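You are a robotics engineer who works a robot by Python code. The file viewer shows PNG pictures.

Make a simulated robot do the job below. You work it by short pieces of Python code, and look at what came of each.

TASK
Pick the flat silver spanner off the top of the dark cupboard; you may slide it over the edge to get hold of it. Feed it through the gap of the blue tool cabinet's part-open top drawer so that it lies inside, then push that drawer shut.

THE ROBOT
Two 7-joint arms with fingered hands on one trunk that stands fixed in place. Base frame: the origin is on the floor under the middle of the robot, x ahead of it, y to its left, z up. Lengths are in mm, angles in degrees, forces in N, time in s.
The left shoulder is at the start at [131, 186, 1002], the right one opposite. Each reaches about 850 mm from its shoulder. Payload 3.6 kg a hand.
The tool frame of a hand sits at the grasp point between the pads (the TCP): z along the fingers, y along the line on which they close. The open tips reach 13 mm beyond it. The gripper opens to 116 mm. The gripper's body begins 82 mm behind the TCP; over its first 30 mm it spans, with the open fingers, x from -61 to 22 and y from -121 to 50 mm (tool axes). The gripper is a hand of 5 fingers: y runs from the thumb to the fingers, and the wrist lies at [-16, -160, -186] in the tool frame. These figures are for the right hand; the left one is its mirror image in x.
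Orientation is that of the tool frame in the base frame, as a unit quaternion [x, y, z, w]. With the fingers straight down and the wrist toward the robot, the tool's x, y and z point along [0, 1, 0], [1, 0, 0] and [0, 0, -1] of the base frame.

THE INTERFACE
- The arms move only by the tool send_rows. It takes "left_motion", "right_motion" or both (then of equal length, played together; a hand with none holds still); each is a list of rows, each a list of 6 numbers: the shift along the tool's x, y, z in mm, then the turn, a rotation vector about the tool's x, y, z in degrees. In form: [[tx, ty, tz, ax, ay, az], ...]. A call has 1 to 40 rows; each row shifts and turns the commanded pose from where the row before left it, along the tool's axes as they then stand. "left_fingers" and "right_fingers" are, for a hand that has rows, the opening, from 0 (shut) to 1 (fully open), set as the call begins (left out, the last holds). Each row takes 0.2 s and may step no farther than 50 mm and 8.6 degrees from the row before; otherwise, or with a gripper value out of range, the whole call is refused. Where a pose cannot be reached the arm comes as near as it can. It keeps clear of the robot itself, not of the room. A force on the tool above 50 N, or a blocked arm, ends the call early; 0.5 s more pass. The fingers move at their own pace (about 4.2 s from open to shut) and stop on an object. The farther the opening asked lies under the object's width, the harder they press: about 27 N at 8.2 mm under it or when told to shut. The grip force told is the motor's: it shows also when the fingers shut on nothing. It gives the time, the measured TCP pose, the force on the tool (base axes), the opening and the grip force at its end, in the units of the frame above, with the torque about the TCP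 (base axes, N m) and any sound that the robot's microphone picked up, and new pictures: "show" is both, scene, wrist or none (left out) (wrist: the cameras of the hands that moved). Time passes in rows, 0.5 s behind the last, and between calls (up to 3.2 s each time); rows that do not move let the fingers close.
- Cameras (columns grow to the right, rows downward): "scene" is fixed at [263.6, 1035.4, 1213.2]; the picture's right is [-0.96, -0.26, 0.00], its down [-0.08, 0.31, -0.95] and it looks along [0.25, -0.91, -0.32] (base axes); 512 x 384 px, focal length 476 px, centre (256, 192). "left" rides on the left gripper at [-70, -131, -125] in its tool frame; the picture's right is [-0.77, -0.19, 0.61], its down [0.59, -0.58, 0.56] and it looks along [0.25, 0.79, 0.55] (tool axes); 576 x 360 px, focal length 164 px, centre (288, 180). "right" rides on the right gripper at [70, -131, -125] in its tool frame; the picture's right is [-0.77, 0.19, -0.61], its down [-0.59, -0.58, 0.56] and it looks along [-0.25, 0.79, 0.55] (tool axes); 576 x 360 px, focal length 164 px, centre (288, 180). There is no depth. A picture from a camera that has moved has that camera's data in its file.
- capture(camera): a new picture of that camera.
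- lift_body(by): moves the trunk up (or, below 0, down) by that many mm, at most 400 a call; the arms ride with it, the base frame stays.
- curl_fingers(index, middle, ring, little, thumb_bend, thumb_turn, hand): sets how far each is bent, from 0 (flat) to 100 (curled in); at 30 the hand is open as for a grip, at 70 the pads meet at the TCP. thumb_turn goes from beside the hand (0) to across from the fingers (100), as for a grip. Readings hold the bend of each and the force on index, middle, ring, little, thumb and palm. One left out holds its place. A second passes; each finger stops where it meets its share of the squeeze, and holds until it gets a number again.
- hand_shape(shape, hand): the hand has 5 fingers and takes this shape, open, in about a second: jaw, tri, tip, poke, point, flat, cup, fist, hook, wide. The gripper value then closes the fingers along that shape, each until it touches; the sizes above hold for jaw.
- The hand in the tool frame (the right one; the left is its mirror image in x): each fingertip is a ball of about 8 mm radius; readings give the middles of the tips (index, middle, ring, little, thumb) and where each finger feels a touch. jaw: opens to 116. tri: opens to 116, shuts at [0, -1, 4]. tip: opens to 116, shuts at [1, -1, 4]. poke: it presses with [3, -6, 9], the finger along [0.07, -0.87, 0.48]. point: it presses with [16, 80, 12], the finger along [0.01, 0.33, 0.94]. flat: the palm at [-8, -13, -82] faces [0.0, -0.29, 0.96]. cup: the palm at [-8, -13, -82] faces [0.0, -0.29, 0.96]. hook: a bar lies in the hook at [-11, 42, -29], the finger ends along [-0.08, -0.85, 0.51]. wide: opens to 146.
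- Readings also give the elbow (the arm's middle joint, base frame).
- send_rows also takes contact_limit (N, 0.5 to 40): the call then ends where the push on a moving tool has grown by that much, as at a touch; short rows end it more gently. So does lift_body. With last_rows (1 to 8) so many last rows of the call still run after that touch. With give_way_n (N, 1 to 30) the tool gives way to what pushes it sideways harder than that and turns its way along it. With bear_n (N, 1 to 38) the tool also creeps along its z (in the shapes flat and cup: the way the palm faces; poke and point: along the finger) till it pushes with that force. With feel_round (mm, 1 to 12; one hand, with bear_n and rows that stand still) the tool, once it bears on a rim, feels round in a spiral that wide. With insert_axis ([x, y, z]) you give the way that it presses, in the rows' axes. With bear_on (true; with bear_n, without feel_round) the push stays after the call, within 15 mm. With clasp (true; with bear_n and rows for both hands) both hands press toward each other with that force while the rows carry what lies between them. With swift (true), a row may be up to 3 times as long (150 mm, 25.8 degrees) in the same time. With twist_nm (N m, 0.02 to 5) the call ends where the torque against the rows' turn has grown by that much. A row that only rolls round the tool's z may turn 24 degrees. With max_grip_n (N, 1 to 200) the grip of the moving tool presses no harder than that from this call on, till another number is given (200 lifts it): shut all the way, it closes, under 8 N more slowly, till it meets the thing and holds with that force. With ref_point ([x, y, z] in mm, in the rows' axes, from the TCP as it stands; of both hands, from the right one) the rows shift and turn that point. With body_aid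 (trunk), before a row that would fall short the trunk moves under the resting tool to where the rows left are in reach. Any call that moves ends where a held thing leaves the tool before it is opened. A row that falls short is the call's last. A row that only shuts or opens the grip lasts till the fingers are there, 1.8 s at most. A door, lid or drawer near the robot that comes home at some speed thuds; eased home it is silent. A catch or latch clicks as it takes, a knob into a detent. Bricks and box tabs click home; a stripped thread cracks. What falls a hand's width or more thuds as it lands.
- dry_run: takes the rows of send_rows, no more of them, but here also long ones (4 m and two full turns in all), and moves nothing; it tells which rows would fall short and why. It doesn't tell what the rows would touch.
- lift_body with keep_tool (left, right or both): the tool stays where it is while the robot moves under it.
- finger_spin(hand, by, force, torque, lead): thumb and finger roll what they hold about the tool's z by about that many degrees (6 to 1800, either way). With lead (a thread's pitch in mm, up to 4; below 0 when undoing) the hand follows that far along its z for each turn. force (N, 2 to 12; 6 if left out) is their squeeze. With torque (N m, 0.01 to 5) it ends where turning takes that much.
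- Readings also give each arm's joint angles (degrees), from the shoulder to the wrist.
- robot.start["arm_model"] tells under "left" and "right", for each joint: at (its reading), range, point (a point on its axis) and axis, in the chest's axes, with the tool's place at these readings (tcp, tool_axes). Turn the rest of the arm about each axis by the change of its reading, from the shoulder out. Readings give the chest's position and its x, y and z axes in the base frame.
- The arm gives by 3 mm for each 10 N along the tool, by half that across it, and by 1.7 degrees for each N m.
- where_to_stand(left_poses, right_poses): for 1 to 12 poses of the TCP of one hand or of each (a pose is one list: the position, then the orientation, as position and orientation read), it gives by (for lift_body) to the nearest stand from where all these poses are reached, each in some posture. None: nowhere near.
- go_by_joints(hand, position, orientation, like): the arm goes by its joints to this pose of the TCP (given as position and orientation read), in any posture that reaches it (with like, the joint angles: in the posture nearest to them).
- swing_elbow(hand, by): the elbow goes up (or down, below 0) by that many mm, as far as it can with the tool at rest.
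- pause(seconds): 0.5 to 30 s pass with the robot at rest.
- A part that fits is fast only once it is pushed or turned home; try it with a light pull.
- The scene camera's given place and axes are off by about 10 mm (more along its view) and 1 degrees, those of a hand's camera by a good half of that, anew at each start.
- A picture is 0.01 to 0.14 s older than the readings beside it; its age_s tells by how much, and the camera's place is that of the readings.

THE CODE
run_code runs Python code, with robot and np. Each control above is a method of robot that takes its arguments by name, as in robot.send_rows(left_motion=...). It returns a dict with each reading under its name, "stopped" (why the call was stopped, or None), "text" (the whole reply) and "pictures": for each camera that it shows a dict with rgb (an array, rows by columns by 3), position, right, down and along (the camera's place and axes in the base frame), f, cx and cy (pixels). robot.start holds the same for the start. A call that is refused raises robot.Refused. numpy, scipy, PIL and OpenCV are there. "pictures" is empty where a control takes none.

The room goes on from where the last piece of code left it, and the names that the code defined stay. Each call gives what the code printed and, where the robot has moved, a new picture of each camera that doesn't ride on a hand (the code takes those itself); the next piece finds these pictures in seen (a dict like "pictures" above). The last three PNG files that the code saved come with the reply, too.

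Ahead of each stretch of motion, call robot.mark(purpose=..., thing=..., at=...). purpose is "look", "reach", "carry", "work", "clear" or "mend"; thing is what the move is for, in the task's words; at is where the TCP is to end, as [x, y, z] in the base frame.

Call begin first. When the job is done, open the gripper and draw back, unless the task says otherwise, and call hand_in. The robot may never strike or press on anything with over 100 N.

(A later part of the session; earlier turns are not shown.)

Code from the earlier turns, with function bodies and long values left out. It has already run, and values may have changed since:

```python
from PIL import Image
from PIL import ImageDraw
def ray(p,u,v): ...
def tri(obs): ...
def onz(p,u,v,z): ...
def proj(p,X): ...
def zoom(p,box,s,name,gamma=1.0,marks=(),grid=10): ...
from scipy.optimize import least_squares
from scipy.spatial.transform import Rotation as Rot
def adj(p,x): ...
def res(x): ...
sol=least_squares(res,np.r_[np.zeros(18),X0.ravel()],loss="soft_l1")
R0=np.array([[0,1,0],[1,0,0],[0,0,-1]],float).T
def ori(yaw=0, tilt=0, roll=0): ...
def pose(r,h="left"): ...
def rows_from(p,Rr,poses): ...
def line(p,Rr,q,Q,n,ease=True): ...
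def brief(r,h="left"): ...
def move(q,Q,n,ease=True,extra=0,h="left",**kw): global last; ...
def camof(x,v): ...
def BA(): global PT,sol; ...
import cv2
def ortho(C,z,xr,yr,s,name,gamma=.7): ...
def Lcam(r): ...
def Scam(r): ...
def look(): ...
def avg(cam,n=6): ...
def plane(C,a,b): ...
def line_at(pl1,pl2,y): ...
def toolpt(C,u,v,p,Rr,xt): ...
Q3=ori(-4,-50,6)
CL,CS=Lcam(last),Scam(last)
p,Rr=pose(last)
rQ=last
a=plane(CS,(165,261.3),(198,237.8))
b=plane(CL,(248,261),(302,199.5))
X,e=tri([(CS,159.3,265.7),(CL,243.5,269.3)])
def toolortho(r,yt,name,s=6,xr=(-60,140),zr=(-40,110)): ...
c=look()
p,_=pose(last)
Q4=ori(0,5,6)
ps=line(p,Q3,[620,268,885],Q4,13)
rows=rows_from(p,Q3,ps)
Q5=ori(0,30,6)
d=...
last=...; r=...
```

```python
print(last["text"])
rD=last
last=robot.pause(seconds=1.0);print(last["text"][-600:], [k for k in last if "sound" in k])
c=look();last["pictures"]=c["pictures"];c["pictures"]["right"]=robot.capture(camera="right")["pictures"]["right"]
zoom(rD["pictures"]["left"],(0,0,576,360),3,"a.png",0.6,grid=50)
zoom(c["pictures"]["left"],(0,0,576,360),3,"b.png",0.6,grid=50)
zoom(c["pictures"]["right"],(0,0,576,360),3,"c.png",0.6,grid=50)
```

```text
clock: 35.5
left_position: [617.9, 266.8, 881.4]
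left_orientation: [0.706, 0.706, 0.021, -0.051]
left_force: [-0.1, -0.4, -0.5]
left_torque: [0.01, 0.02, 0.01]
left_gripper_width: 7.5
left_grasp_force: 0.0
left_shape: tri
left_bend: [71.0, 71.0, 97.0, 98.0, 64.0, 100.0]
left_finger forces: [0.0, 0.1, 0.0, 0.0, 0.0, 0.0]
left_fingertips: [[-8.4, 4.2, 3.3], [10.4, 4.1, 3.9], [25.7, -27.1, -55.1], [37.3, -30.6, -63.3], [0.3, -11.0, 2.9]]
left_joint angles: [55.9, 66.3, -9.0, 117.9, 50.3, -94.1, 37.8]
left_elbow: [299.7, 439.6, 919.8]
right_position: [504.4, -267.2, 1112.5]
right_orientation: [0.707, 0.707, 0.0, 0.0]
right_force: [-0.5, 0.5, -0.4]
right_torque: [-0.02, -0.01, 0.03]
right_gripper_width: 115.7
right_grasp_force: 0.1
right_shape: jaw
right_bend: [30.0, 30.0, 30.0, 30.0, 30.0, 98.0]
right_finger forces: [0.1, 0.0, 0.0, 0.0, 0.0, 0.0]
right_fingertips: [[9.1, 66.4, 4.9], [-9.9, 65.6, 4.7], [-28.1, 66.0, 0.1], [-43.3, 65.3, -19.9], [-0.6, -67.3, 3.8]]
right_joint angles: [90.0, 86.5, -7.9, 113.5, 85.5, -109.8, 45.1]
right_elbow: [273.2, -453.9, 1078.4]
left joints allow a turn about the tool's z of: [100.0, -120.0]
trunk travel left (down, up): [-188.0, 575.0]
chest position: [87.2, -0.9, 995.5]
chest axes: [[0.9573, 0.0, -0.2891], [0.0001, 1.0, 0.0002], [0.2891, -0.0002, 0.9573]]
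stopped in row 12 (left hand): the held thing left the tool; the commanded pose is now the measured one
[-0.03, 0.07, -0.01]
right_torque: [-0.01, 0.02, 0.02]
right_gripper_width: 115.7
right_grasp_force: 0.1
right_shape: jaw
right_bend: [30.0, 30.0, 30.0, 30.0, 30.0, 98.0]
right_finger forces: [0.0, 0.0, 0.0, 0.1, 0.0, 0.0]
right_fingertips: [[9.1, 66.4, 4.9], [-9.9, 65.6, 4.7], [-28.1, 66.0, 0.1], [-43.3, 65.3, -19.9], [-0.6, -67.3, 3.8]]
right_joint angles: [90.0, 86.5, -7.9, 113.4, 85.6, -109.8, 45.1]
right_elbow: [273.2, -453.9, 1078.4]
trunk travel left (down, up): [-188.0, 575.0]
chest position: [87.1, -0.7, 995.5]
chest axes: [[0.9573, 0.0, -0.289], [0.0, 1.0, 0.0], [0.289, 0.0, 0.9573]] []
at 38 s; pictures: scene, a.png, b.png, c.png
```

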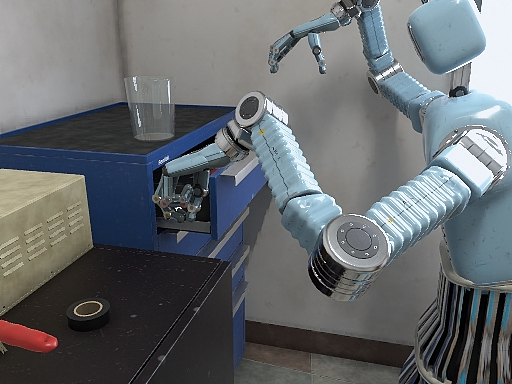

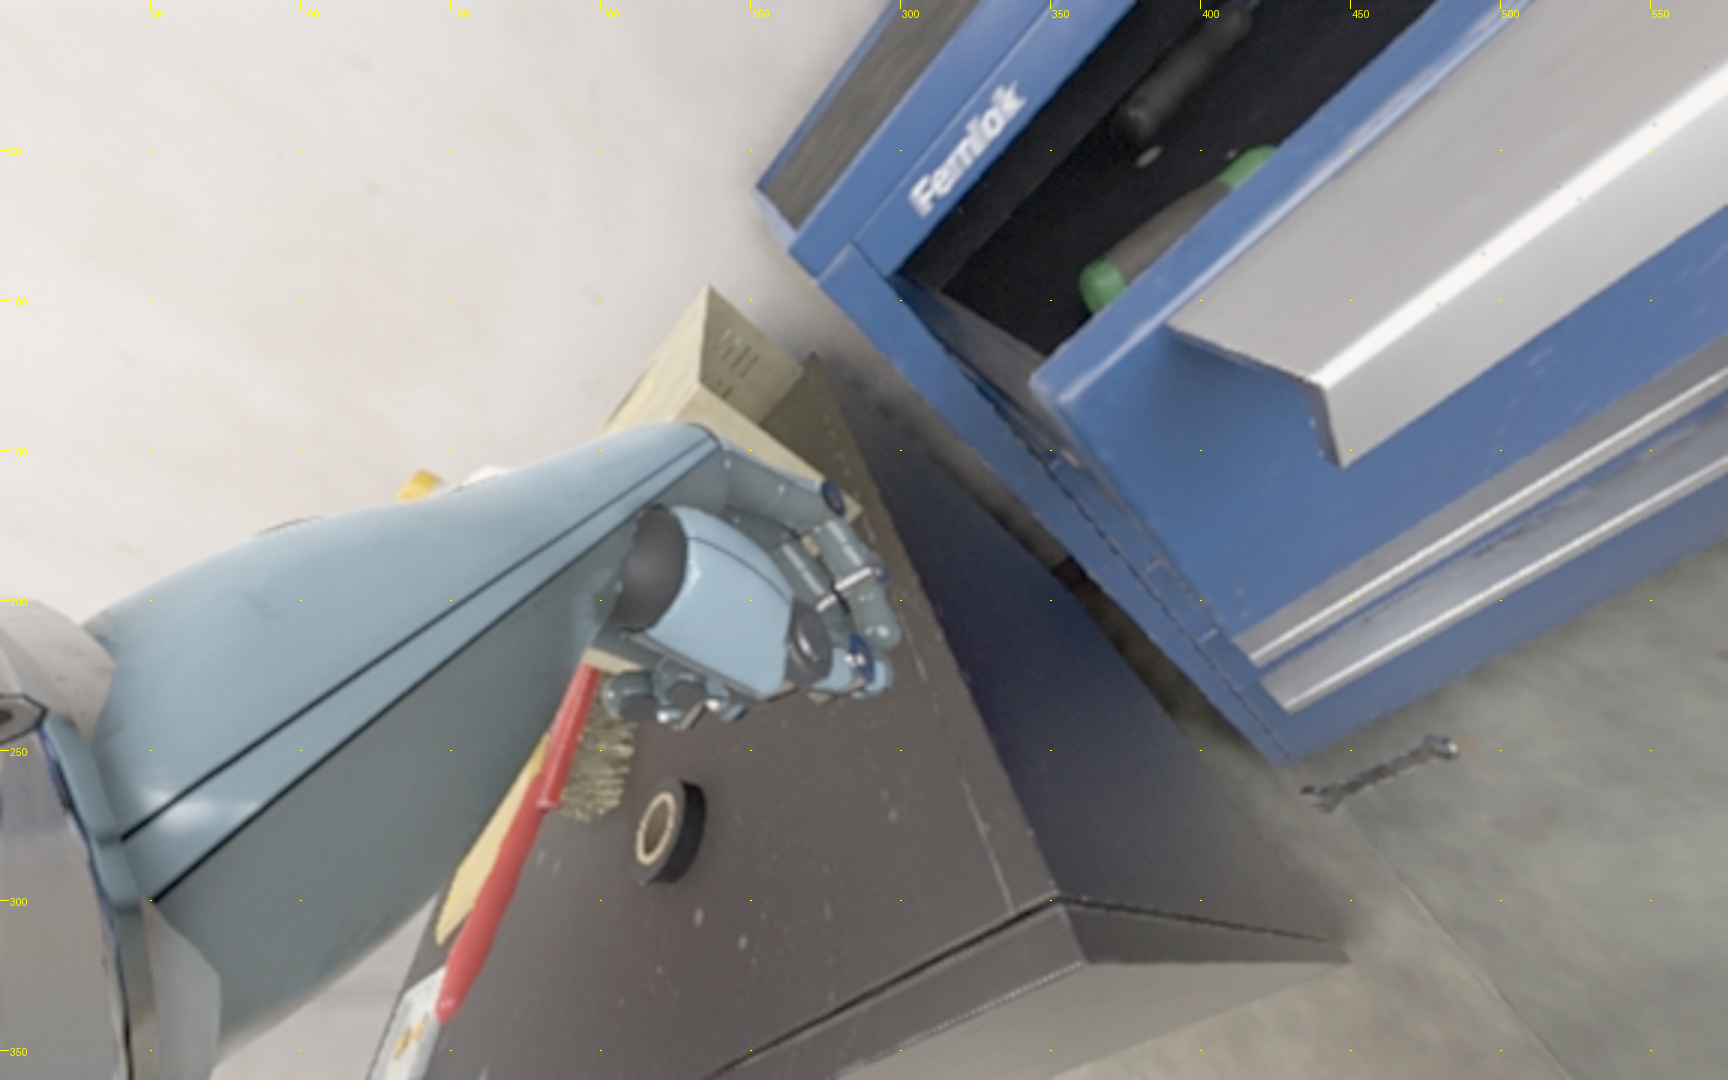

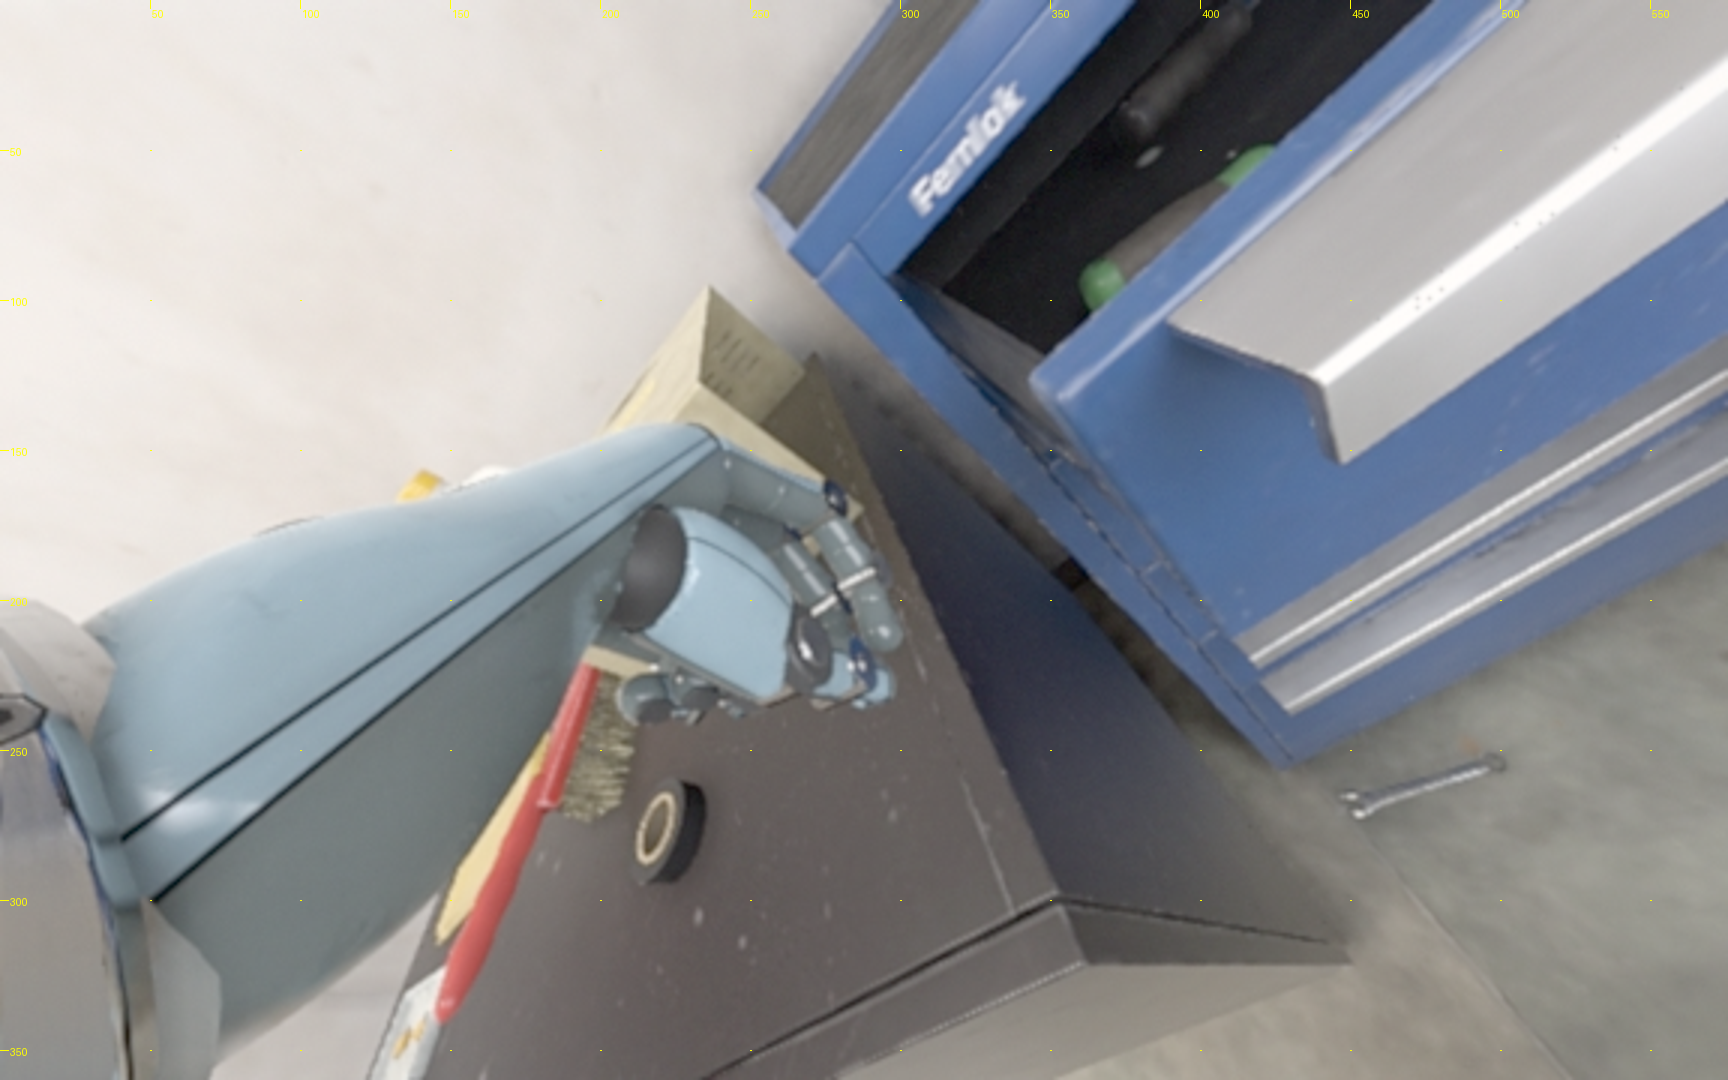

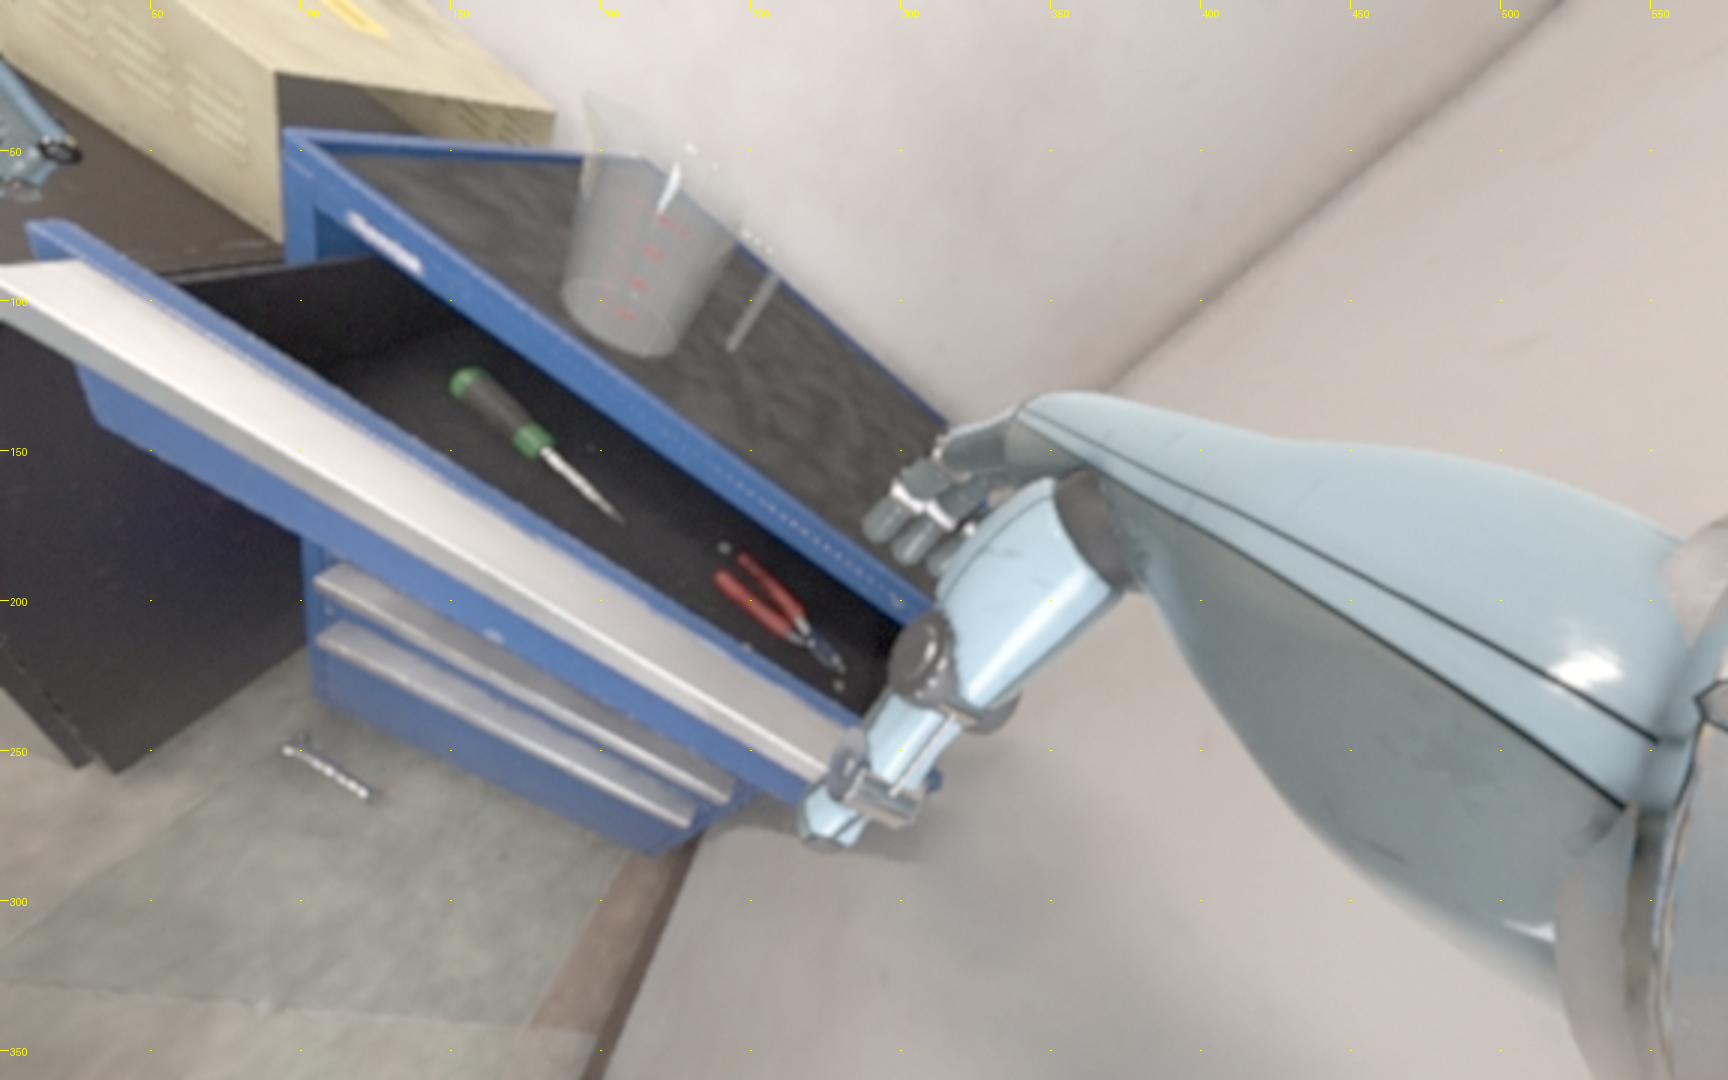

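```python
print([l for l in last["text"].split("\n") if not l.startswith(("left_","right_"))])
def Rcam(r):
    e=sol.x[12:18];Rt=pose(r,"right")[1]
    return adj(r["pictures"]["right"],np.r_[Rt.apply(e[:3]),Rt.apply(e[3:])])
CL,CR=Lcam(last),Rcam(last)
print("ring",tri([(CL,1494/3,763/3),(CR,371/3,796/3)]),onz(CL,1494/3,763/3,6),onz(CR,371/3,796/3,6))
print("head",tri([(CL,1354/3,803/3),(CR,296/3,746/3)]),onz(CL,1354/3,803/3,4),onz(CR,296/3,746/3,4))
def P7(q,Q):return list(map(float,list(q)+list(Q.as_quat())))
for x in (660,600,550,500,450,400,350):
    out=[]
    for t in (0,15,30):
        out.append(robot.where_to_stand(left_poses=[P7([x,120,14],ori(0,t))])["text"])
    print(x,out)
for z in (50,100,150,200,250,300):
    print(z,robot.where_to_stand(left_poses=[P7([640,120,z],ori(0,20))])["text"])
```

```text
['clock: 38.1', 'trunk travel left (down, up): [-188.0, 575.0]', 'chest position: [87.1, -0.7, 995.5]', 'chest axes: [[0.9573, 0.0, -0.289], [0.0, 1.0, 0.0], [0.289, 0.0, 0.9573]]']
ring (array([632.3,  -5.2,   7.4]), [0.4, 0.4]) [632.9  -5.6   6. ] [632.2  -4.9   6. ]
head (array([658.9, 143.5, -21. ]), [1.1, 1.1]) [656.1 144.3   4. ] [652.1 136.9   4. ]
660 ['by: None', 'by: None', 'by: None']
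600 ['by: None', 'by: None', 'by: None']
550 ['by: None', 'by: None', 'by: None']
500 ['by: None', 'by: None', 'by: None']
450 ['by: None', 'by: None', 'by: None']
400 ['by: None', 'by: None', 'by: None']
350 ['by: None', 'by: None', 'by: None']
50 by: None
100 by: None
150 by: None
200 by: None
250 by: -100.0
300 by: -100.0
at 38 s; pictures: scene
```

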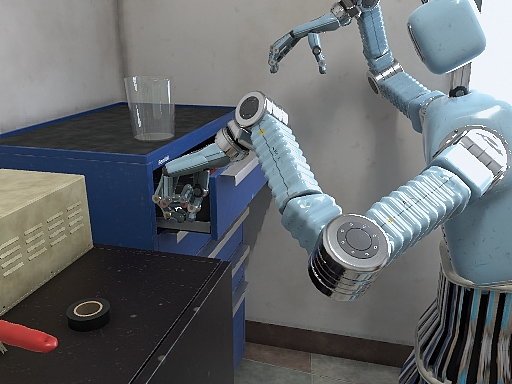

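```python
import time
t0=time.time()
def wts(q,Q):
    return robot.where_to_stand(left_poses=[P7(q,Q)])["by"]
for x,t in ((200,50),(300,45),(400,38),(500,30),(640,20),(800,5),(950,-15)):
    lo,hi=0,700;b=None
    for _ in range(7):
        m=(lo+hi)/2;v=wts([x,200,m],ori(0,t))
        if v is None:lo=m
        else:hi=m;b=v
    print(x,round(hi),b,round(time.time()-t0))
p,Rr=pose(last)
for z in (200,150,100,50,14):
    print(z,robot.dry_run(left_motion=rows_from(p,Rr,[([450,220,800],ori(0,0)),([640,140,z],ori(0,25))]))["text"].split("\n")[0])
```

```text
200 82 -100.0 1
300 93 -100.0 1
400 120 -100.0 2
500 153 -100.0 3
640 241 -100.0 4
800 399 -100.0 4
950 700 None 5
200 left hand would fall short: row 1, 2 (row 1: joint 4 at its end (1 is at the shoulder); short by 67.0 mm and 3.0 degrees; the last pose is in reach with the trunk moved by -150.0 mm; with body_aid the robot looks for a place from which the rows are in reach)
150 left hand would fall short: row 1, 2 (row 1: joint 4 at its end (1 is at the shoulder); short by 67.0 mm and 3.0 degrees; the last pose is in reach with the trunk moved by -150.0 mm; with body_aid the robot looks for a place from which the rows are in reach)
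100 left hand would fall short: row 1, 2 (row 1: joint 4 at its end (1 is at the shoulder); short by 67.0 mm and 3.0 degrees; no clear posture reaches the last pose from here; with body_aid the robot looks for a place from which the rows are in reach)
50 left hand would fall short: row 1, 2 (row 1: joint 4 at its end (1 is at the shoulder); short by 67.0 mm and 3.0 degrees; no clear posture reaches the last pose from here; with body_aid the robot looks for a place from which the rows are in reach)
14 left hand would fall short: row 1, 2 (row 1: joint 4 at its end (1 is at the shoulder); short by 67.0 mm and 3.0 degrees; no clear posture reaches the last pose from here; with body_aid the robot looks for a place from which the rows are in reach)
at 38 s; pictures: scene
```

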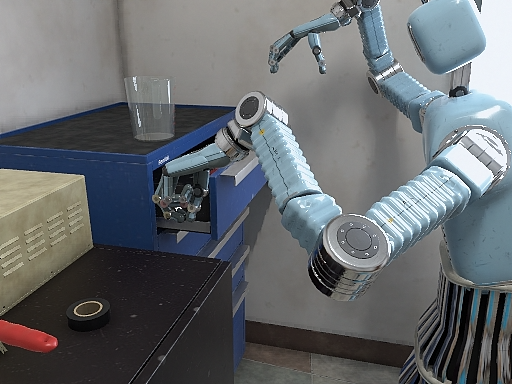

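```python
import re
def dr(q,Q):
    t=robot.dry_run(left_motion=rows_from(p,Rr,[([560,260,700],ori(0,0)),(q,Q)]))["text"].split("\n")[0]
    if t.startswith("every") or "another posture" in t:return 0,t
    m=re.search(r"trunk moved by (-?[\d.]+)",t)
    return (float(m.group(1)) if m else None),t
for x,t in ((200,40),(300,36),(400,28),(500,20),(640,8),(800,-8)):
    res_=[]
    for lim in (0,-1000):
        lo,hi=-50,700;b=None
        for _ in range(8):
            m=(lo+hi)/2;v,tx=dr([x,230,m],ori(0,t))
            if v is None or v<lim:lo=m
            else:hi=m;b=v
        res_.append((round(hi),b))
    print(x,res_)
print(dr([400,200,14],ori(0,28))[1])
```

```text
200 [(143, 0), (55, -150.0)]
300 [(161, 0), (-6, -150.0)]
400 [(190, 0), (14, -150.0)]
500 [(231, 0), (47, -150.0)]
640 [(322, 0), (117, -150.0)]
800 [(480, 0), (249, -150.0)]
left hand would fall short: row 2 (row 2: the arm is stretched; short by 197.0 mm and 7.0 degrees; the last pose is in reach with the trunk moved by -150.0 mm; with body_aid the robot looks for a place from which the rows are in reach)
at 38 s; pictures: scene
```

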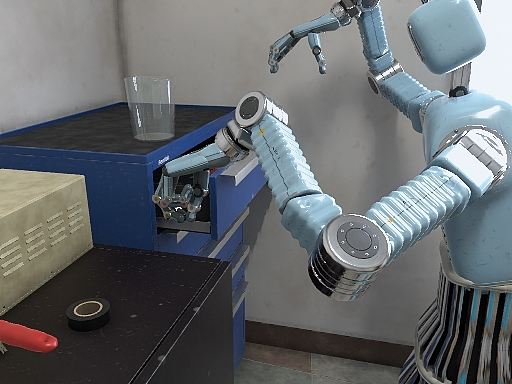

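```python
CS=Scam(last)
print("wall base",onz(CS,246,342,0),onz(CS,400,366,0),onz(CR,535/3,1030/3,0),onz(CR,625/3,855/3,0))
AM=robot.start["arm_model"]
def fk(h,q,cp,ca):
    m=AM[h];Rm=np.eye(3);t=np.zeros(3);pts=[]
    for i in range(7):
        a=np.array(m["axis"][i]);a=a/np.linalg.norm(a);o=np.array(m["point"][i])
        pts.append(Rm@o+t)
        Ri=Rot.from_rotvec(a*np.radians(q[i]-m["at"][i])).as_matrix()
        t=t+Rm@(o-Ri@o);Rm=Rm@Ri
    C=np.array(ca).T
    T=np.array(m["tool_axes"]).T
    return C@(Rm@np.array(m["tcp"])+t)+cp,Rot.from_matrix(C@Rm@T),[C@x+cp for x in pts]
for h in("left","right"):
    a,b,pts=fk(h,last[h+"_joint angles"],np.array(last["chest position"]),last["chest axes"])
    print(a.round(1),last[h+"_position"],b.as_quat().round(3),last[h+"_orientation"],pts[3].round(),last[h+"_elbow"],b.inv().apply(pts[5]-a).round(1))
def ik(h,q0,pos,Q,cp,ca,w=0.01):
    rg=np.array(AM[h]["range"])
    def f(q):
        a,b,_=fk(h,q,cp,ca);return np.r_[a-pos,np.degrees((b*Q.inv()).as_rotvec())*4,w*(q-q0)]
    s=least_squares(f,np.clip(q0,rg[:,0]+.1,rg[:,1]-.1),bounds=(rg[:,0],rg[:,1]))
    return s.x,np.linalg.norm(s.fun[:3]),np.linalg.norm(s.fun[3:6])/4
cp,ca=np.array(last["chest position"]),last["chest axes"]
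for j4 in(2,5,10,15,20,25,30,40):
    q=np.array([20,10,0,j4,0,0,0.]);_,_,pts=fk("left",q,cp,ca);print(j4,np.linalg.norm(pts[5]-pts[1]).round(1),pts[1].round(),pts[5].round())
zoom(CS,(330,200,512,384),5,"a.png",0.6,marks=[[r*np.cos(a),r*np.sin(a),z] for r in(200,) for z in (0,200,400) for a in np.linspace(0,6.28,40)])
```

```text
wall base [ 735.1 -536.8    0. ] [ 128.4 -547.9    0. ] [ 448.3 -444.5    0. ] [ 711.2 -442.2    0. ]
[618.6 265.7 882.8] [617.8, 266.9, 881.1] [ 0.706  0.706  0.022 -0.05 ] [0.706, 0.706, 0.021, -0.051] [298. 439. 920.] [297.2, 442.0, 920.0] [  16.2 -160.1 -186.3]
[ 503.9 -268.1 1113.3] [504.3, -266.9, 1112.6] [ 0.707  0.707 -0.    -0.001] [0.707, 0.707, -0.001, -0.001] [ 273. -456. 1078.] [273.2, -453.9, 1078.4] [ -16.2 -160.1 -186.3]
2 600.8 [113. 192. 989.] [157. 284. 397.]
5 601.9 [113. 192. 989.] [172. 283. 397.]
10 602.7 [113. 192. 989.] [197. 280. 399.]
15 602.4 [113. 192. 989.] [222. 277. 403.]
20 600.9 [113. 192. 989.] [246. 274. 409.]
25 598.3 [113. 192. 989.] [270. 270. 417.]
30 594.6 [113. 192. 989.] [293. 267. 427.]
40 583.8 [113. 192. 989.] [335. 258. 453.]
at 38 s; pictures: a.png
```

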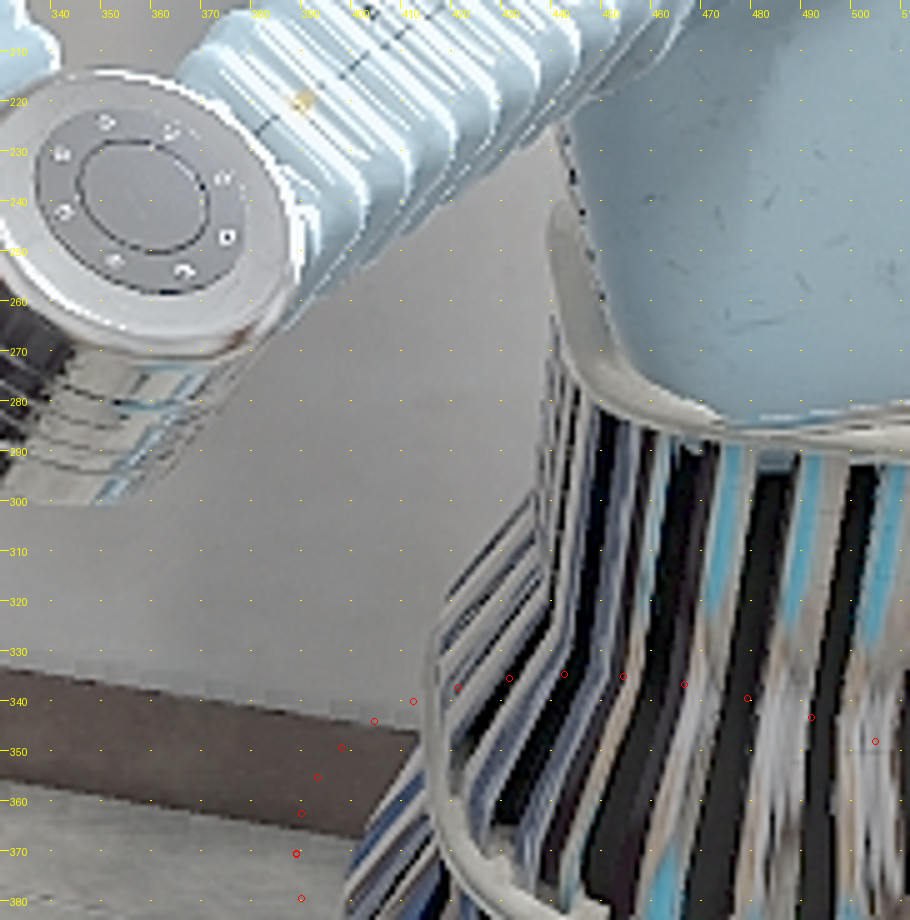

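```python
print("skirting",onz(CR,582/3,1075/3,0),onz(CR,668/3,852/3,0))
def simpath(h,q0,poses,cp,ca,step=1):
    q=np.array(q0,float);out=[]
    for pos,Q in poses:
        q,e1,e2=ik(h,q,np.array(pos,float),Q,cp,ca);_,_,pts=fk(h,q,cp,ca);out.append((q,pts[3],pts[5],e1,e2,np.array(pos)))
    for o in out[step-1::step]:print(o[5].round(),o[0].round(),"elb",o[1].round(),"wr",o[2].round(),round(o[3],1),round(o[4],1))
    return out
print("check vs seen elbow",rQ["left_elbow"],"->",rD["left_elbow"])
simpath("left",rQ["left_joint angles"],line(*pose(rQ),*pose(rD),12),cp,ca,12)
print("seen [175,488,906]")
simpath("left",robot.start["left_joint angles"],line(*pose(robot.start),[578,466,865],ori(15),12),cp,ca,12)
from scipy.interpolate import PchipInterpolator
def ypr(Q):
    M=Q*Rot.from_matrix(R0).inv();a=M.as_euler("ZXY",degrees=True);return np.array([a[0],a[2],a[1]])
def spline(p,Q,way,n,ramp=4):
    W=np.array([np.r_[p,ypr(Q)]]+[np.array(w,float) for w in way])
    d=np.r_[0,np.cumsum(np.linalg.norm(np.diff(W,axis=0)*[1,1,1,4,4,4],axis=1))]
    f=PchipInterpolator(d/d[-1],W)
    w=np.minimum(1,np.minimum(np.arange(1,n+1),np.arange(n,0,-1))/ramp);s=np.cumsum(w)/w.sum()
    return [(v[:3],ori(*v[3:])) for v in f(s)]
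pr_,Qr_=pose(last,"right");pl_,Ql_=pose(last)
psR=spline(pr_,Qr_,[[425,-110,990,55,-15,0],[400,-100,790,55,-15,0],[400,-160,520,25,0,0]],30)
psL=spline(pl_,Ql_,[[520,250,895,-35,0,0],[425,190,870,-55,-10,0],[400,150,720,-50,-10,0],[420,150,520,-20,0,0]],30)
simpath("right",last["right_joint angles"],psR,cp,ca,2);print()
simpath("left",last["left_joint angles"],psL,cp,ca,3)
print(robot.dry_run(left_motion=rows_from(pl_,Ql_,psL),right_motion=rows_from(pr_,Qr_,psR))["text"])
zoom(CS,(260,0,420,120),7,"a.png",0.7,marks=[CR["position"]])
```

```text
skirting [ 419.9 -548.4    0. ] [ 748.5 -522.5    0. ]
check vs seen elbow [98.1, 374.7, 733.4] -> [299.7, 439.6, 919.8]
[618. 267. 881.] [ 55.  64.  -7. 118.  49. -96.  36.] elb [300. 435. 910.] wr [ 466.  264. 1075.] 0.0 0.0
seen [175,488,906]
[578. 466. 865.] [ 26.  64.  28. 109.  50. -87.  22.] elb [196. 469. 869.] wr [ 419.  440. 1051.] 0.0 0.0
[ 497. -249. 1111.] [  87.   86.   -3.  116.   88. -107.   43.] elb [ 272. -459. 1071.] wr [ 334. -284. 1293.] 0.0 0.0
[ 480. -211. 1101.] [  78.   82.    8.  121.   93. -102.   37.] elb [ 281. -460. 1041.] wr [ 320. -288. 1271.] 0.0 0.0
[ 463. -172. 1081.] [ 70.  74.  17. 126.  96. -97.  31.] elb [ 299. -452.  998.] wr [ 317. -293. 1239.] 0.0 0.0
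[ 448. -141. 1053.] [ 64.  66.  22. 131.  98. -94.  25.] elb [ 310. -440.  952.] wr [ 322. -293. 1201.] 0.0 0.0
[ 435. -120. 1021.] [ 58.  59.  24. 136.  98. -92.  20.] elb [ 311. -428.  908.] wr [ 326. -290. 1162.] 0.0 0.0
[ 424. -109.  986.] [ 51.  55.  25. 141.  96. -90.  17.] elb [ 297. -421.  870.] wr [ 321. -285. 1124.] 0.0 0.0
[ 414. -105.  934.] [-20.  98.  53. 144. 109. -30.   0.] elb [ 124. -500. 1049.] wr [ 311. -280. 1073.] 0.1 0.0
[ 405. -102.  868.] [-66. 104.  76. 144. 108. -11. -14.] elb [ 129. -490. 1089.] wr [ 315. -283. 1007.] 6.8 1.8
[ 400. -100.  802.] [-66. 110.  58. 144. -36.  -5. 118.] elb [ 162. -485. 1083.] wr [ 306. -280.  939.] 4.8 1.2
[ 400. -102.  745.] [-66. 120.  44. 142. -58. -20. 133.] elb [ 209. -471. 1080.] wr [ 295. -275.  885.] 0.0 0.0
[ 400. -109.  690.] [-66. 135.  30. 138. -61. -39. 138.] elb [ 276. -434. 1075.] wr [ 287. -271.  836.] 0.0 0.0
[ 400. -120.  636.] [-66. 147.  23. 135. -56. -50. 142.] elb [ 321. -394. 1069.] wr [ 285. -269.  810.] 13.0 2.2
[ 400. -136.  583.] [-66. 147.  23. 133. -47. -45. 142.] elb [ 321. -394. 1069.] wr [ 293. -274.  807.] 43.3 6.4
[ 400. -152.  539.] [-66. 147.  23. 131. -38. -42. 142.] elb [ 321. -394. 1069.] wr [ 301. -279.  804.] 70.8 9.2
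[ 400. -160.  520.] [-66. 147.  23. 130. -35. -40. 143.] elb [ 321. -394. 1069.] wr [ 305. -282.  802.] 82.7 10.2

[597. 266. 888.] [ 49.  69.  -0. 120.  60. -89.  29.] elb [272. 454. 916.] wr [ 447.  293. 1081.] 0.0 0.0
[552. 258. 894.] [ 38.  68.  15. 121.  76. -86.  13.] elb [238. 465. 896.] wr [ 417.  338. 1084.] 0.0 0.0
[503. 244. 894.] [ 31.  64.  26. 125.  88. -87.  -0.] elb [213. 464. 869.] wr [ 387.  360. 1077.] 0.0 0.0
[444. 207. 881.] [ 22.  54.  35. 133.  97. -87. -10.] elb [180. 445. 818.] wr [ 344.  364. 1042.] 0.0 0.0
[416. 177. 848.] [ 16.  47.  34. 141.  94. -85. -12.] elb [150. 426. 784.] wr [ 319.  341. 1004.] 0.0 0.0
[402. 154. 762.] [-13.  75.  15. 144.  83. -34. -13.] elb [ 72. 495. 920.] wr [298. 314. 918.] 0.0 0.0
[400. 150. 686.] [-11.  63.  -0. 140.  64. -34. -12.] elb [ 51. 470. 857.] wr [284. 300. 842.] 0.0 0.0
[403. 150. 617.] [-10.  48.  -7. 135.  45. -38.  -9.] elb [ 21. 421. 794.] wr [272. 277. 782.] 0.0 0.0
[412. 150. 551.] [-10.  31. -11. 129.  26. -43.  -5.] elb [  0. 347. 739.] wr [270. 241. 730.] 0.0 0.0
[420. 150. 520.] [ -9.  22. -11. 124.  17. -45.  -2.] elb [ -1. 305. 718.] wr [275. 220. 706.] 0.0 0.0
right hand would fall short: row 15, 16, 17, 18, 21, 30 (row 15: joint 4 at its end (1 is at the shoulder); short by 27.0 mm and 0.0 degrees; another posture of the arm reaches the last pose; with body_aid the robot looks for a place from which the rows are in reach)
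left fingertips at the last pose, as now bent (base frame): [[419.0, 141.0, 518.0], [425.0, 158.0, 519.0], [404.0, 183.0, 576.0], [406.0, 194.0, 584.0], [407.0, 155.0, 519.0]]
right fingertips at the last pose, as now bent (base frame): [[457.0, -125.0, 515.0], [465.0, -142.0, 515.0], [473.0, -159.0, 520.0], [480.0, -173.0, 540.0], [341.0, -189.0, 516.0]]
at 38 s; pictures: scene, a.png
```

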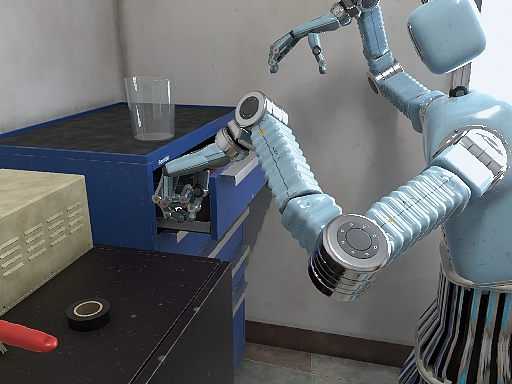

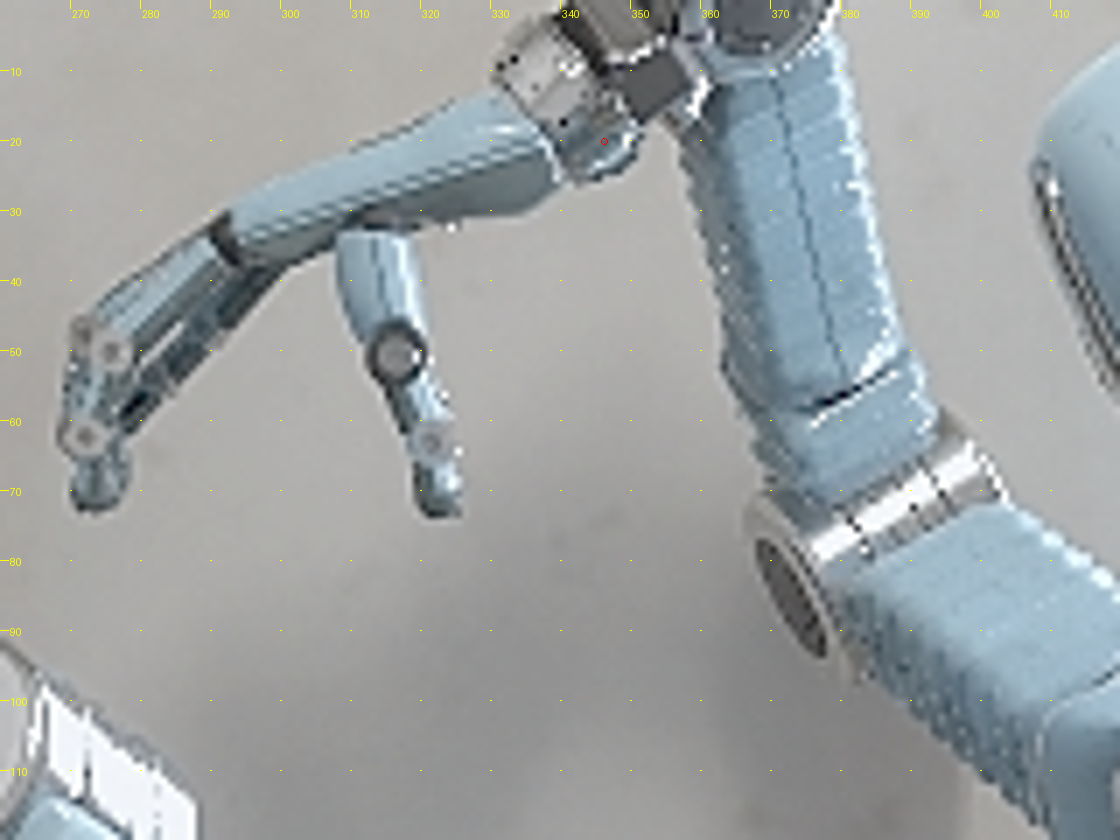

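```python
psR=spline(pr_,Qr_,[[442,-100,990,65,-12,0],[435,-90,790,65,-12,0],[400,-170,520,20,0,0]],28)
psL=spline(pl_,Ql_,[[530,255,895,-35,0,0],[450,200,870,-58,-5,0],[438,165,720,-52,-5,0],[430,140,520,-12,0,0]],28)
simpath("right",last["right_joint angles"],psR,cp,ca,3);print()
simpath("left",last["left_joint angles"],psL,cp,ca,3)
rl,rr=rows_from(pl_,Ql_,psL),rows_from(pr_,Qr_,psR)
d=robot.dry_run(left_motion=rl,right_motion=rr)["text"];print(d)
if d.startswith("every"):
    robot.mark(purpose="mend",thing="flat silver spanner",at=[430,140,520])
    last=r=robot.send_rows(left_motion=rl[:12],right_motion=rr[:12],left_fingers=1.0,right_fingers=0.6)
    print(r["stopped"],r["right_elbow"],r["left_elbow"],r["right_position"],r["left_position"])
    if r["stopped"] is None and r["right_elbow"][1]>-470:
        last=r=robot.send_rows(left_motion=rl[12:],right_motion=rr[12:],show="both")
        print(r["text"])
        zoom(r["pictures"]["left"],(0,0,576,360),3,"a.png",0.6,grid=50)
        zoom(r["pictures"]["right"],(0,0,576,360),3,"b.png",0.6,grid=50)
```

```text
[ 490. -228. 1109.] [  83.   84.    2.  117.   92. -104.   37.] elb [ 278. -458. 1057.] wr [ 332. -290. 1287.] 0.0 0.0
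[ 466. -161. 1080.] [ 72.  71.  14. 122. 100. -97.  23.] elb [ 311. -443.  993.] wr [ 343. -299. 1242.] 0.0 0.0
[ 449. -115. 1031.] [ 63.  60.  17. 126. 103. -92.  11.] elb [ 327. -421.  927.] wr [ 369. -292. 1183.] 0.0 0.0
[441. -98. 971.] [ 53.  53.  17. 133.  99. -89.   5.] elb [ 309. -411.  869.] wr [ 373. -282. 1119.] 0.0 0.0
[437. -91. 859.] [ 33.  44.  15. 139.  88. -84.  -9.] elb [ 235. -396.  783.] wr [ 370. -275. 1008.] 0.0 0.0
[433. -91. 755.] [ 16.  36.   9. 137.  78. -77. -26.] elb [ 150. -374.  736.] wr [ 363. -274.  905.] 0.0 0.0
[ 424. -107.  665.] [  3.  29.   4. 134.  64. -68. -34.] elb [  70. -347.  719.] wr [ 329. -270.  823.] 0.0 0.0
[ 412. -137.  582.] [ -9.  19.   1. 131.  46. -58. -33.] elb [  -0. -294.  713.] wr [ 284. -257.  755.] 0.0 0.0
[ 401. -166.  526.] [-14.   7.   2. 126.  31. -52. -29.] elb [ -32. -233.  711.] wr [ 257. -242.  711.] 0.0 0.0

[596. 266. 889.] [ 48.  69.   1. 120.  60. -88.  29.] elb [271. 455. 915.] wr [ 446.  296. 1082.] 0.0 0.0
[551. 259. 895.] [ 37.  67.  16. 120.  78. -85.   9.] elb [236. 464. 892.] wr [ 418.  346. 1083.] 0.0 0.0
[498. 240. 891.] [ 31.  62.  26. 123.  91. -88.  -7.] elb [214. 461. 863.] wr [ 392.  369. 1072.] 0.0 0.0
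[450. 201. 871.] [ 26.  56.  29. 129.  98. -88. -14.] elb [197. 448. 829.] wr [ 371.  358. 1043.] 0.0 0.0
[442. 178. 800.] [ 17.  48.  23. 135.  87. -83. -18.] elb [156. 425. 785.] wr [357. 333. 972.] 0.0 0.0
[437. 163. 708.] [  6.  38.  14. 136.  71. -74. -25.] elb [ 96. 387. 745.] wr [340. 310. 880.] 0.0 0.0
[434. 152. 637.] [ -1.  28.   6. 134.  53. -66. -26.] elb [ 48. 341. 720.] wr [316. 279. 811.] 0.0 0.0
[431. 143. 570.] [ -7.  14.  -1. 130.  31. -58. -22.] elb [  6. 266. 702.] wr [290. 234. 750.] 0.0 0.0
[430. 140. 525.] [-10.  -0.  -3. 125.  14. -51. -18.] elb [-12. 191. 699.] wr [278. 194. 710.] 0.0 0.0
every row is in reach
left fingertips at the last pose, as now bent (base frame): [[430.0, 131.0, 517.0], [434.0, 148.0, 518.0], [410.0, 171.0, 575.0], [410.0, 182.0, 583.0], [416.0, 143.0, 518.0]]
right fingertips at the last pose, as now bent (base frame): [[460.0, -140.0, 515.0], [466.0, -158.0, 515.0], [472.0, -175.0, 520.0], [478.0, -190.0, 540.0], [338.0, -194.0, 516.0]]
Traceback (most recent call last):
  File "code34", line 10, in <module>
    last=r=robot.send_rows(left_motion=rl[:12],right_motion=rr[:12],left_fingers=1.0,right_fingers=0.6)
           ~~~~~~~~~~~~~~~^^^^^^^^^^^^^^^^^^^^^^^^^^^^^^^^^^^^^^^^^^^^^^^^^^^^^^^^^^^^^^^^^^^^^^^^^^^^^
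Refused: row 4 steps farther than a row can; nothing moved
at 38 s; pictures: scene
```

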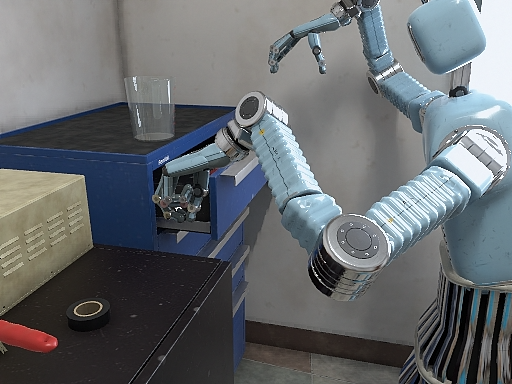

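```python
psR=spline(pr_,Qr_,[[442,-100,990,65,-12,0],[435,-90,790,65,-12,0],[400,-170,520,20,0,0]],32)
psL=spline(pl_,Ql_,[[530,260,895,-33,0,0],[448,205,870,-58,-5,0],[436,165,720,-52,-5,0],[430,140,520,-12,0,0]],32)
rl,rr=rows_from(pl_,Ql_,psL),rows_from(pr_,Qr_,psR)
def mx(rows):a=np.array(rows);return np.linalg.norm(a[:,:3],axis=1).max().round(1),np.linalg.norm(a[:,3:],axis=1).max().round(1)
print(mx(rl),mx(rr))
d=robot.dry_run(left_motion=rl,right_motion=rr)["text"];print(d[:200])
if d.startswith("every"):
    robot.mark(purpose="mend",thing="flat silver spanner",at=[430,140,520])
    last=r=robot.send_rows(left_motion=rl[:14],right_motion=rr[:14],right_fingers=0.6)
    print(r["stopped"],r["right_elbow"],r["left_elbow"],r["right_position"],r["left_position"])
    if r["stopped"] is None and r["right_elbow"][1]>-470:
        last=r=robot.send_rows(left_motion=rl[14:],right_motion=rr[14:],left_fingers=1.0,show="both")
        print(r["text"])
        zoom(r["pictures"]["left"],(0,0,576,360),3,"a.png",0.6,grid=50)
        zoom(r["pictures"]["right"],(0,0,576,360),3,"b.png",0.6,grid=50)
```

```text
(np.float64(29.7), np.float64(5.8)) (np.float64(35.0), np.float64(8.8))
every row is in reach
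left fingertips at the last pose, as now bent (base frame): [[430.0, 131.0, 518.0], [434.0, 148.0, 519.0], [410.0, 171.0, 576.0], [410.0, 182.0, 584.0], [416.0, 143.0, 519.0]]
ri
Traceback (most recent call last):
  File "code35", line 10, in <module>
    last=r=robot.send_rows(left_motion=rl[:14],right_motion=rr[:14],right_fingers=0.6)
           ~~~~~~~~~~~~~~~^^^^^^^^^^^^^^^^^^^^^^^^^^^^^^^^^^^^^^^^^^^^^^^^^^^^^^^^^^^^
Refused: row 4 steps farther than a row can; nothing moved
at 38 s; pictures: scene
```

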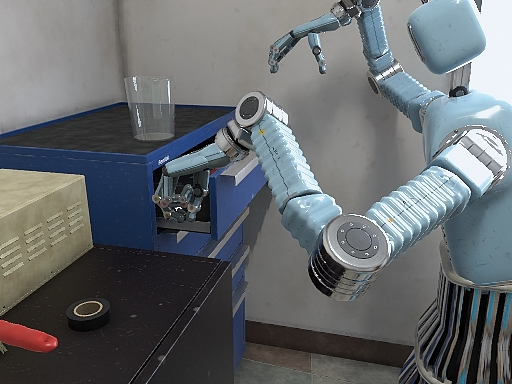

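```python
psR=spline(pr_,Qr_,[[442,-100,990,65,-12,0],[435,-90,790,65,-12,0],[400,-170,520,20,0,0]],34)
psL=spline(pl_,Ql_,[[530,260,895,-33,0,0],[448,205,870,-58,-5,0],[436,165,720,-52,-5,0],[430,140,520,-12,0,0]],34)
rl,rr=rows_from(pl_,Ql_,psL),rows_from(pr_,Qr_,psR)
print(mx(rl),mx(rr))
robot.mark(purpose="mend",thing="flat silver spanner",at=[430,140,520])
last=r=robot.send_rows(left_motion=rl[:15],right_motion=rr[:15],right_fingers=0.6)
print(r["stopped"],r["right_elbow"],r["left_elbow"],r["right_position"],r["left_position"])
if r["stopped"] is None and r["right_elbow"][1]>-470:
    last=r=robot.send_rows(left_motion=rl[15:],right_motion=rr[15:],left_fingers=1.0,show="both")
    print(r["text"])
    zoom(r["pictures"]["left"],(0,0,576,360),3,"a.png",0.6,grid=50)
    zoom(r["pictures"]["right"],(0,0,576,360),3,"b.png",0.6,grid=50)
```

```text
(np.float64(27.8), np.float64(5.5)) (np.float64(32.7), np.float64(8.3))
None [270.8, -451.2, 894.0] [185.4, 457.3, 837.6] [441.4, -96.5, 960.3] [446.8, 202.1, 867.6]
clock: 46.2
left_position: [428.8, 139.7, 520.4]
left_orientation: [0.777, 0.629, -0.001, -0.001]
left_force: [0.6, -0.3, 0.8]
left_torque: [0.03, -0.04, 0.01]
left_gripper_width: 115.9
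left_grasp_force: 0.1
left_shape: tri
left_bend: [30.0, 30.0, 95.0, 96.0, 30.0, 98.0]
left_finger forces: [0.0, 0.1, 0.0, 0.0, 0.0, 0.1]
left_fingertips: [[-9.1, 66.4, 5.3], [9.0, 65.2, 3.6], [25.9, -25.7, -50.8], [37.1, -29.4, -59.3], [0.2, -67.2, 3.5]]
left_joint angles: [-9.8, 7.7, -8.2, 124.2, 7.6, -49.3, -4.4]
left_elbow: [-9.8, 229.8, 701.2]
right_position: [401.2, -171.7, 520.3]
right_orientation: [0.574, 0.819, 0.001, 0.001]
right_force: [1.1, -1.0, 0.1]
right_torque: [0.01, -0.02, -0.02]
right_gripper_width: 70.7
right_grasp_force: 0.1
right_shape: jaw
right_bend: [46.0, 46.0, 46.0, 46.0, 45.0, 99.0]
right_finger forces: [0.1, 0.0, 0.0, 0.0, 0.0, 0.0]
right_fingertips: [[8.5, 41.7, 5.0], [-9.2, 43.4, 4.5], [-25.9, 42.1, -0.3], [-44.2, 46.1, -17.5], [-0.3, -43.5, 5.6]]
right_joint angles: [-14.3, 14.7, -2.8, 125.2, 26.3, -46.5, -18.1]
right_elbow: [-30.8, -269.5, 717.8]
left joints allow a turn about the tool's z of: [320.0, -10.0]
right joints allow a turn about the tool's z of: [10.0, -310.0]
trunk travel left (down, up): [-188.0, 575.0]
chest position: [86.8, -0.7, 995.7]
chest axes: [[0.9575, 0.0, -0.2885], [0.0, 1.0, 0.0], [0.2885, 0.0, 0.9575]]
at 46 s; pictures: scene, a.png, b.png
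```

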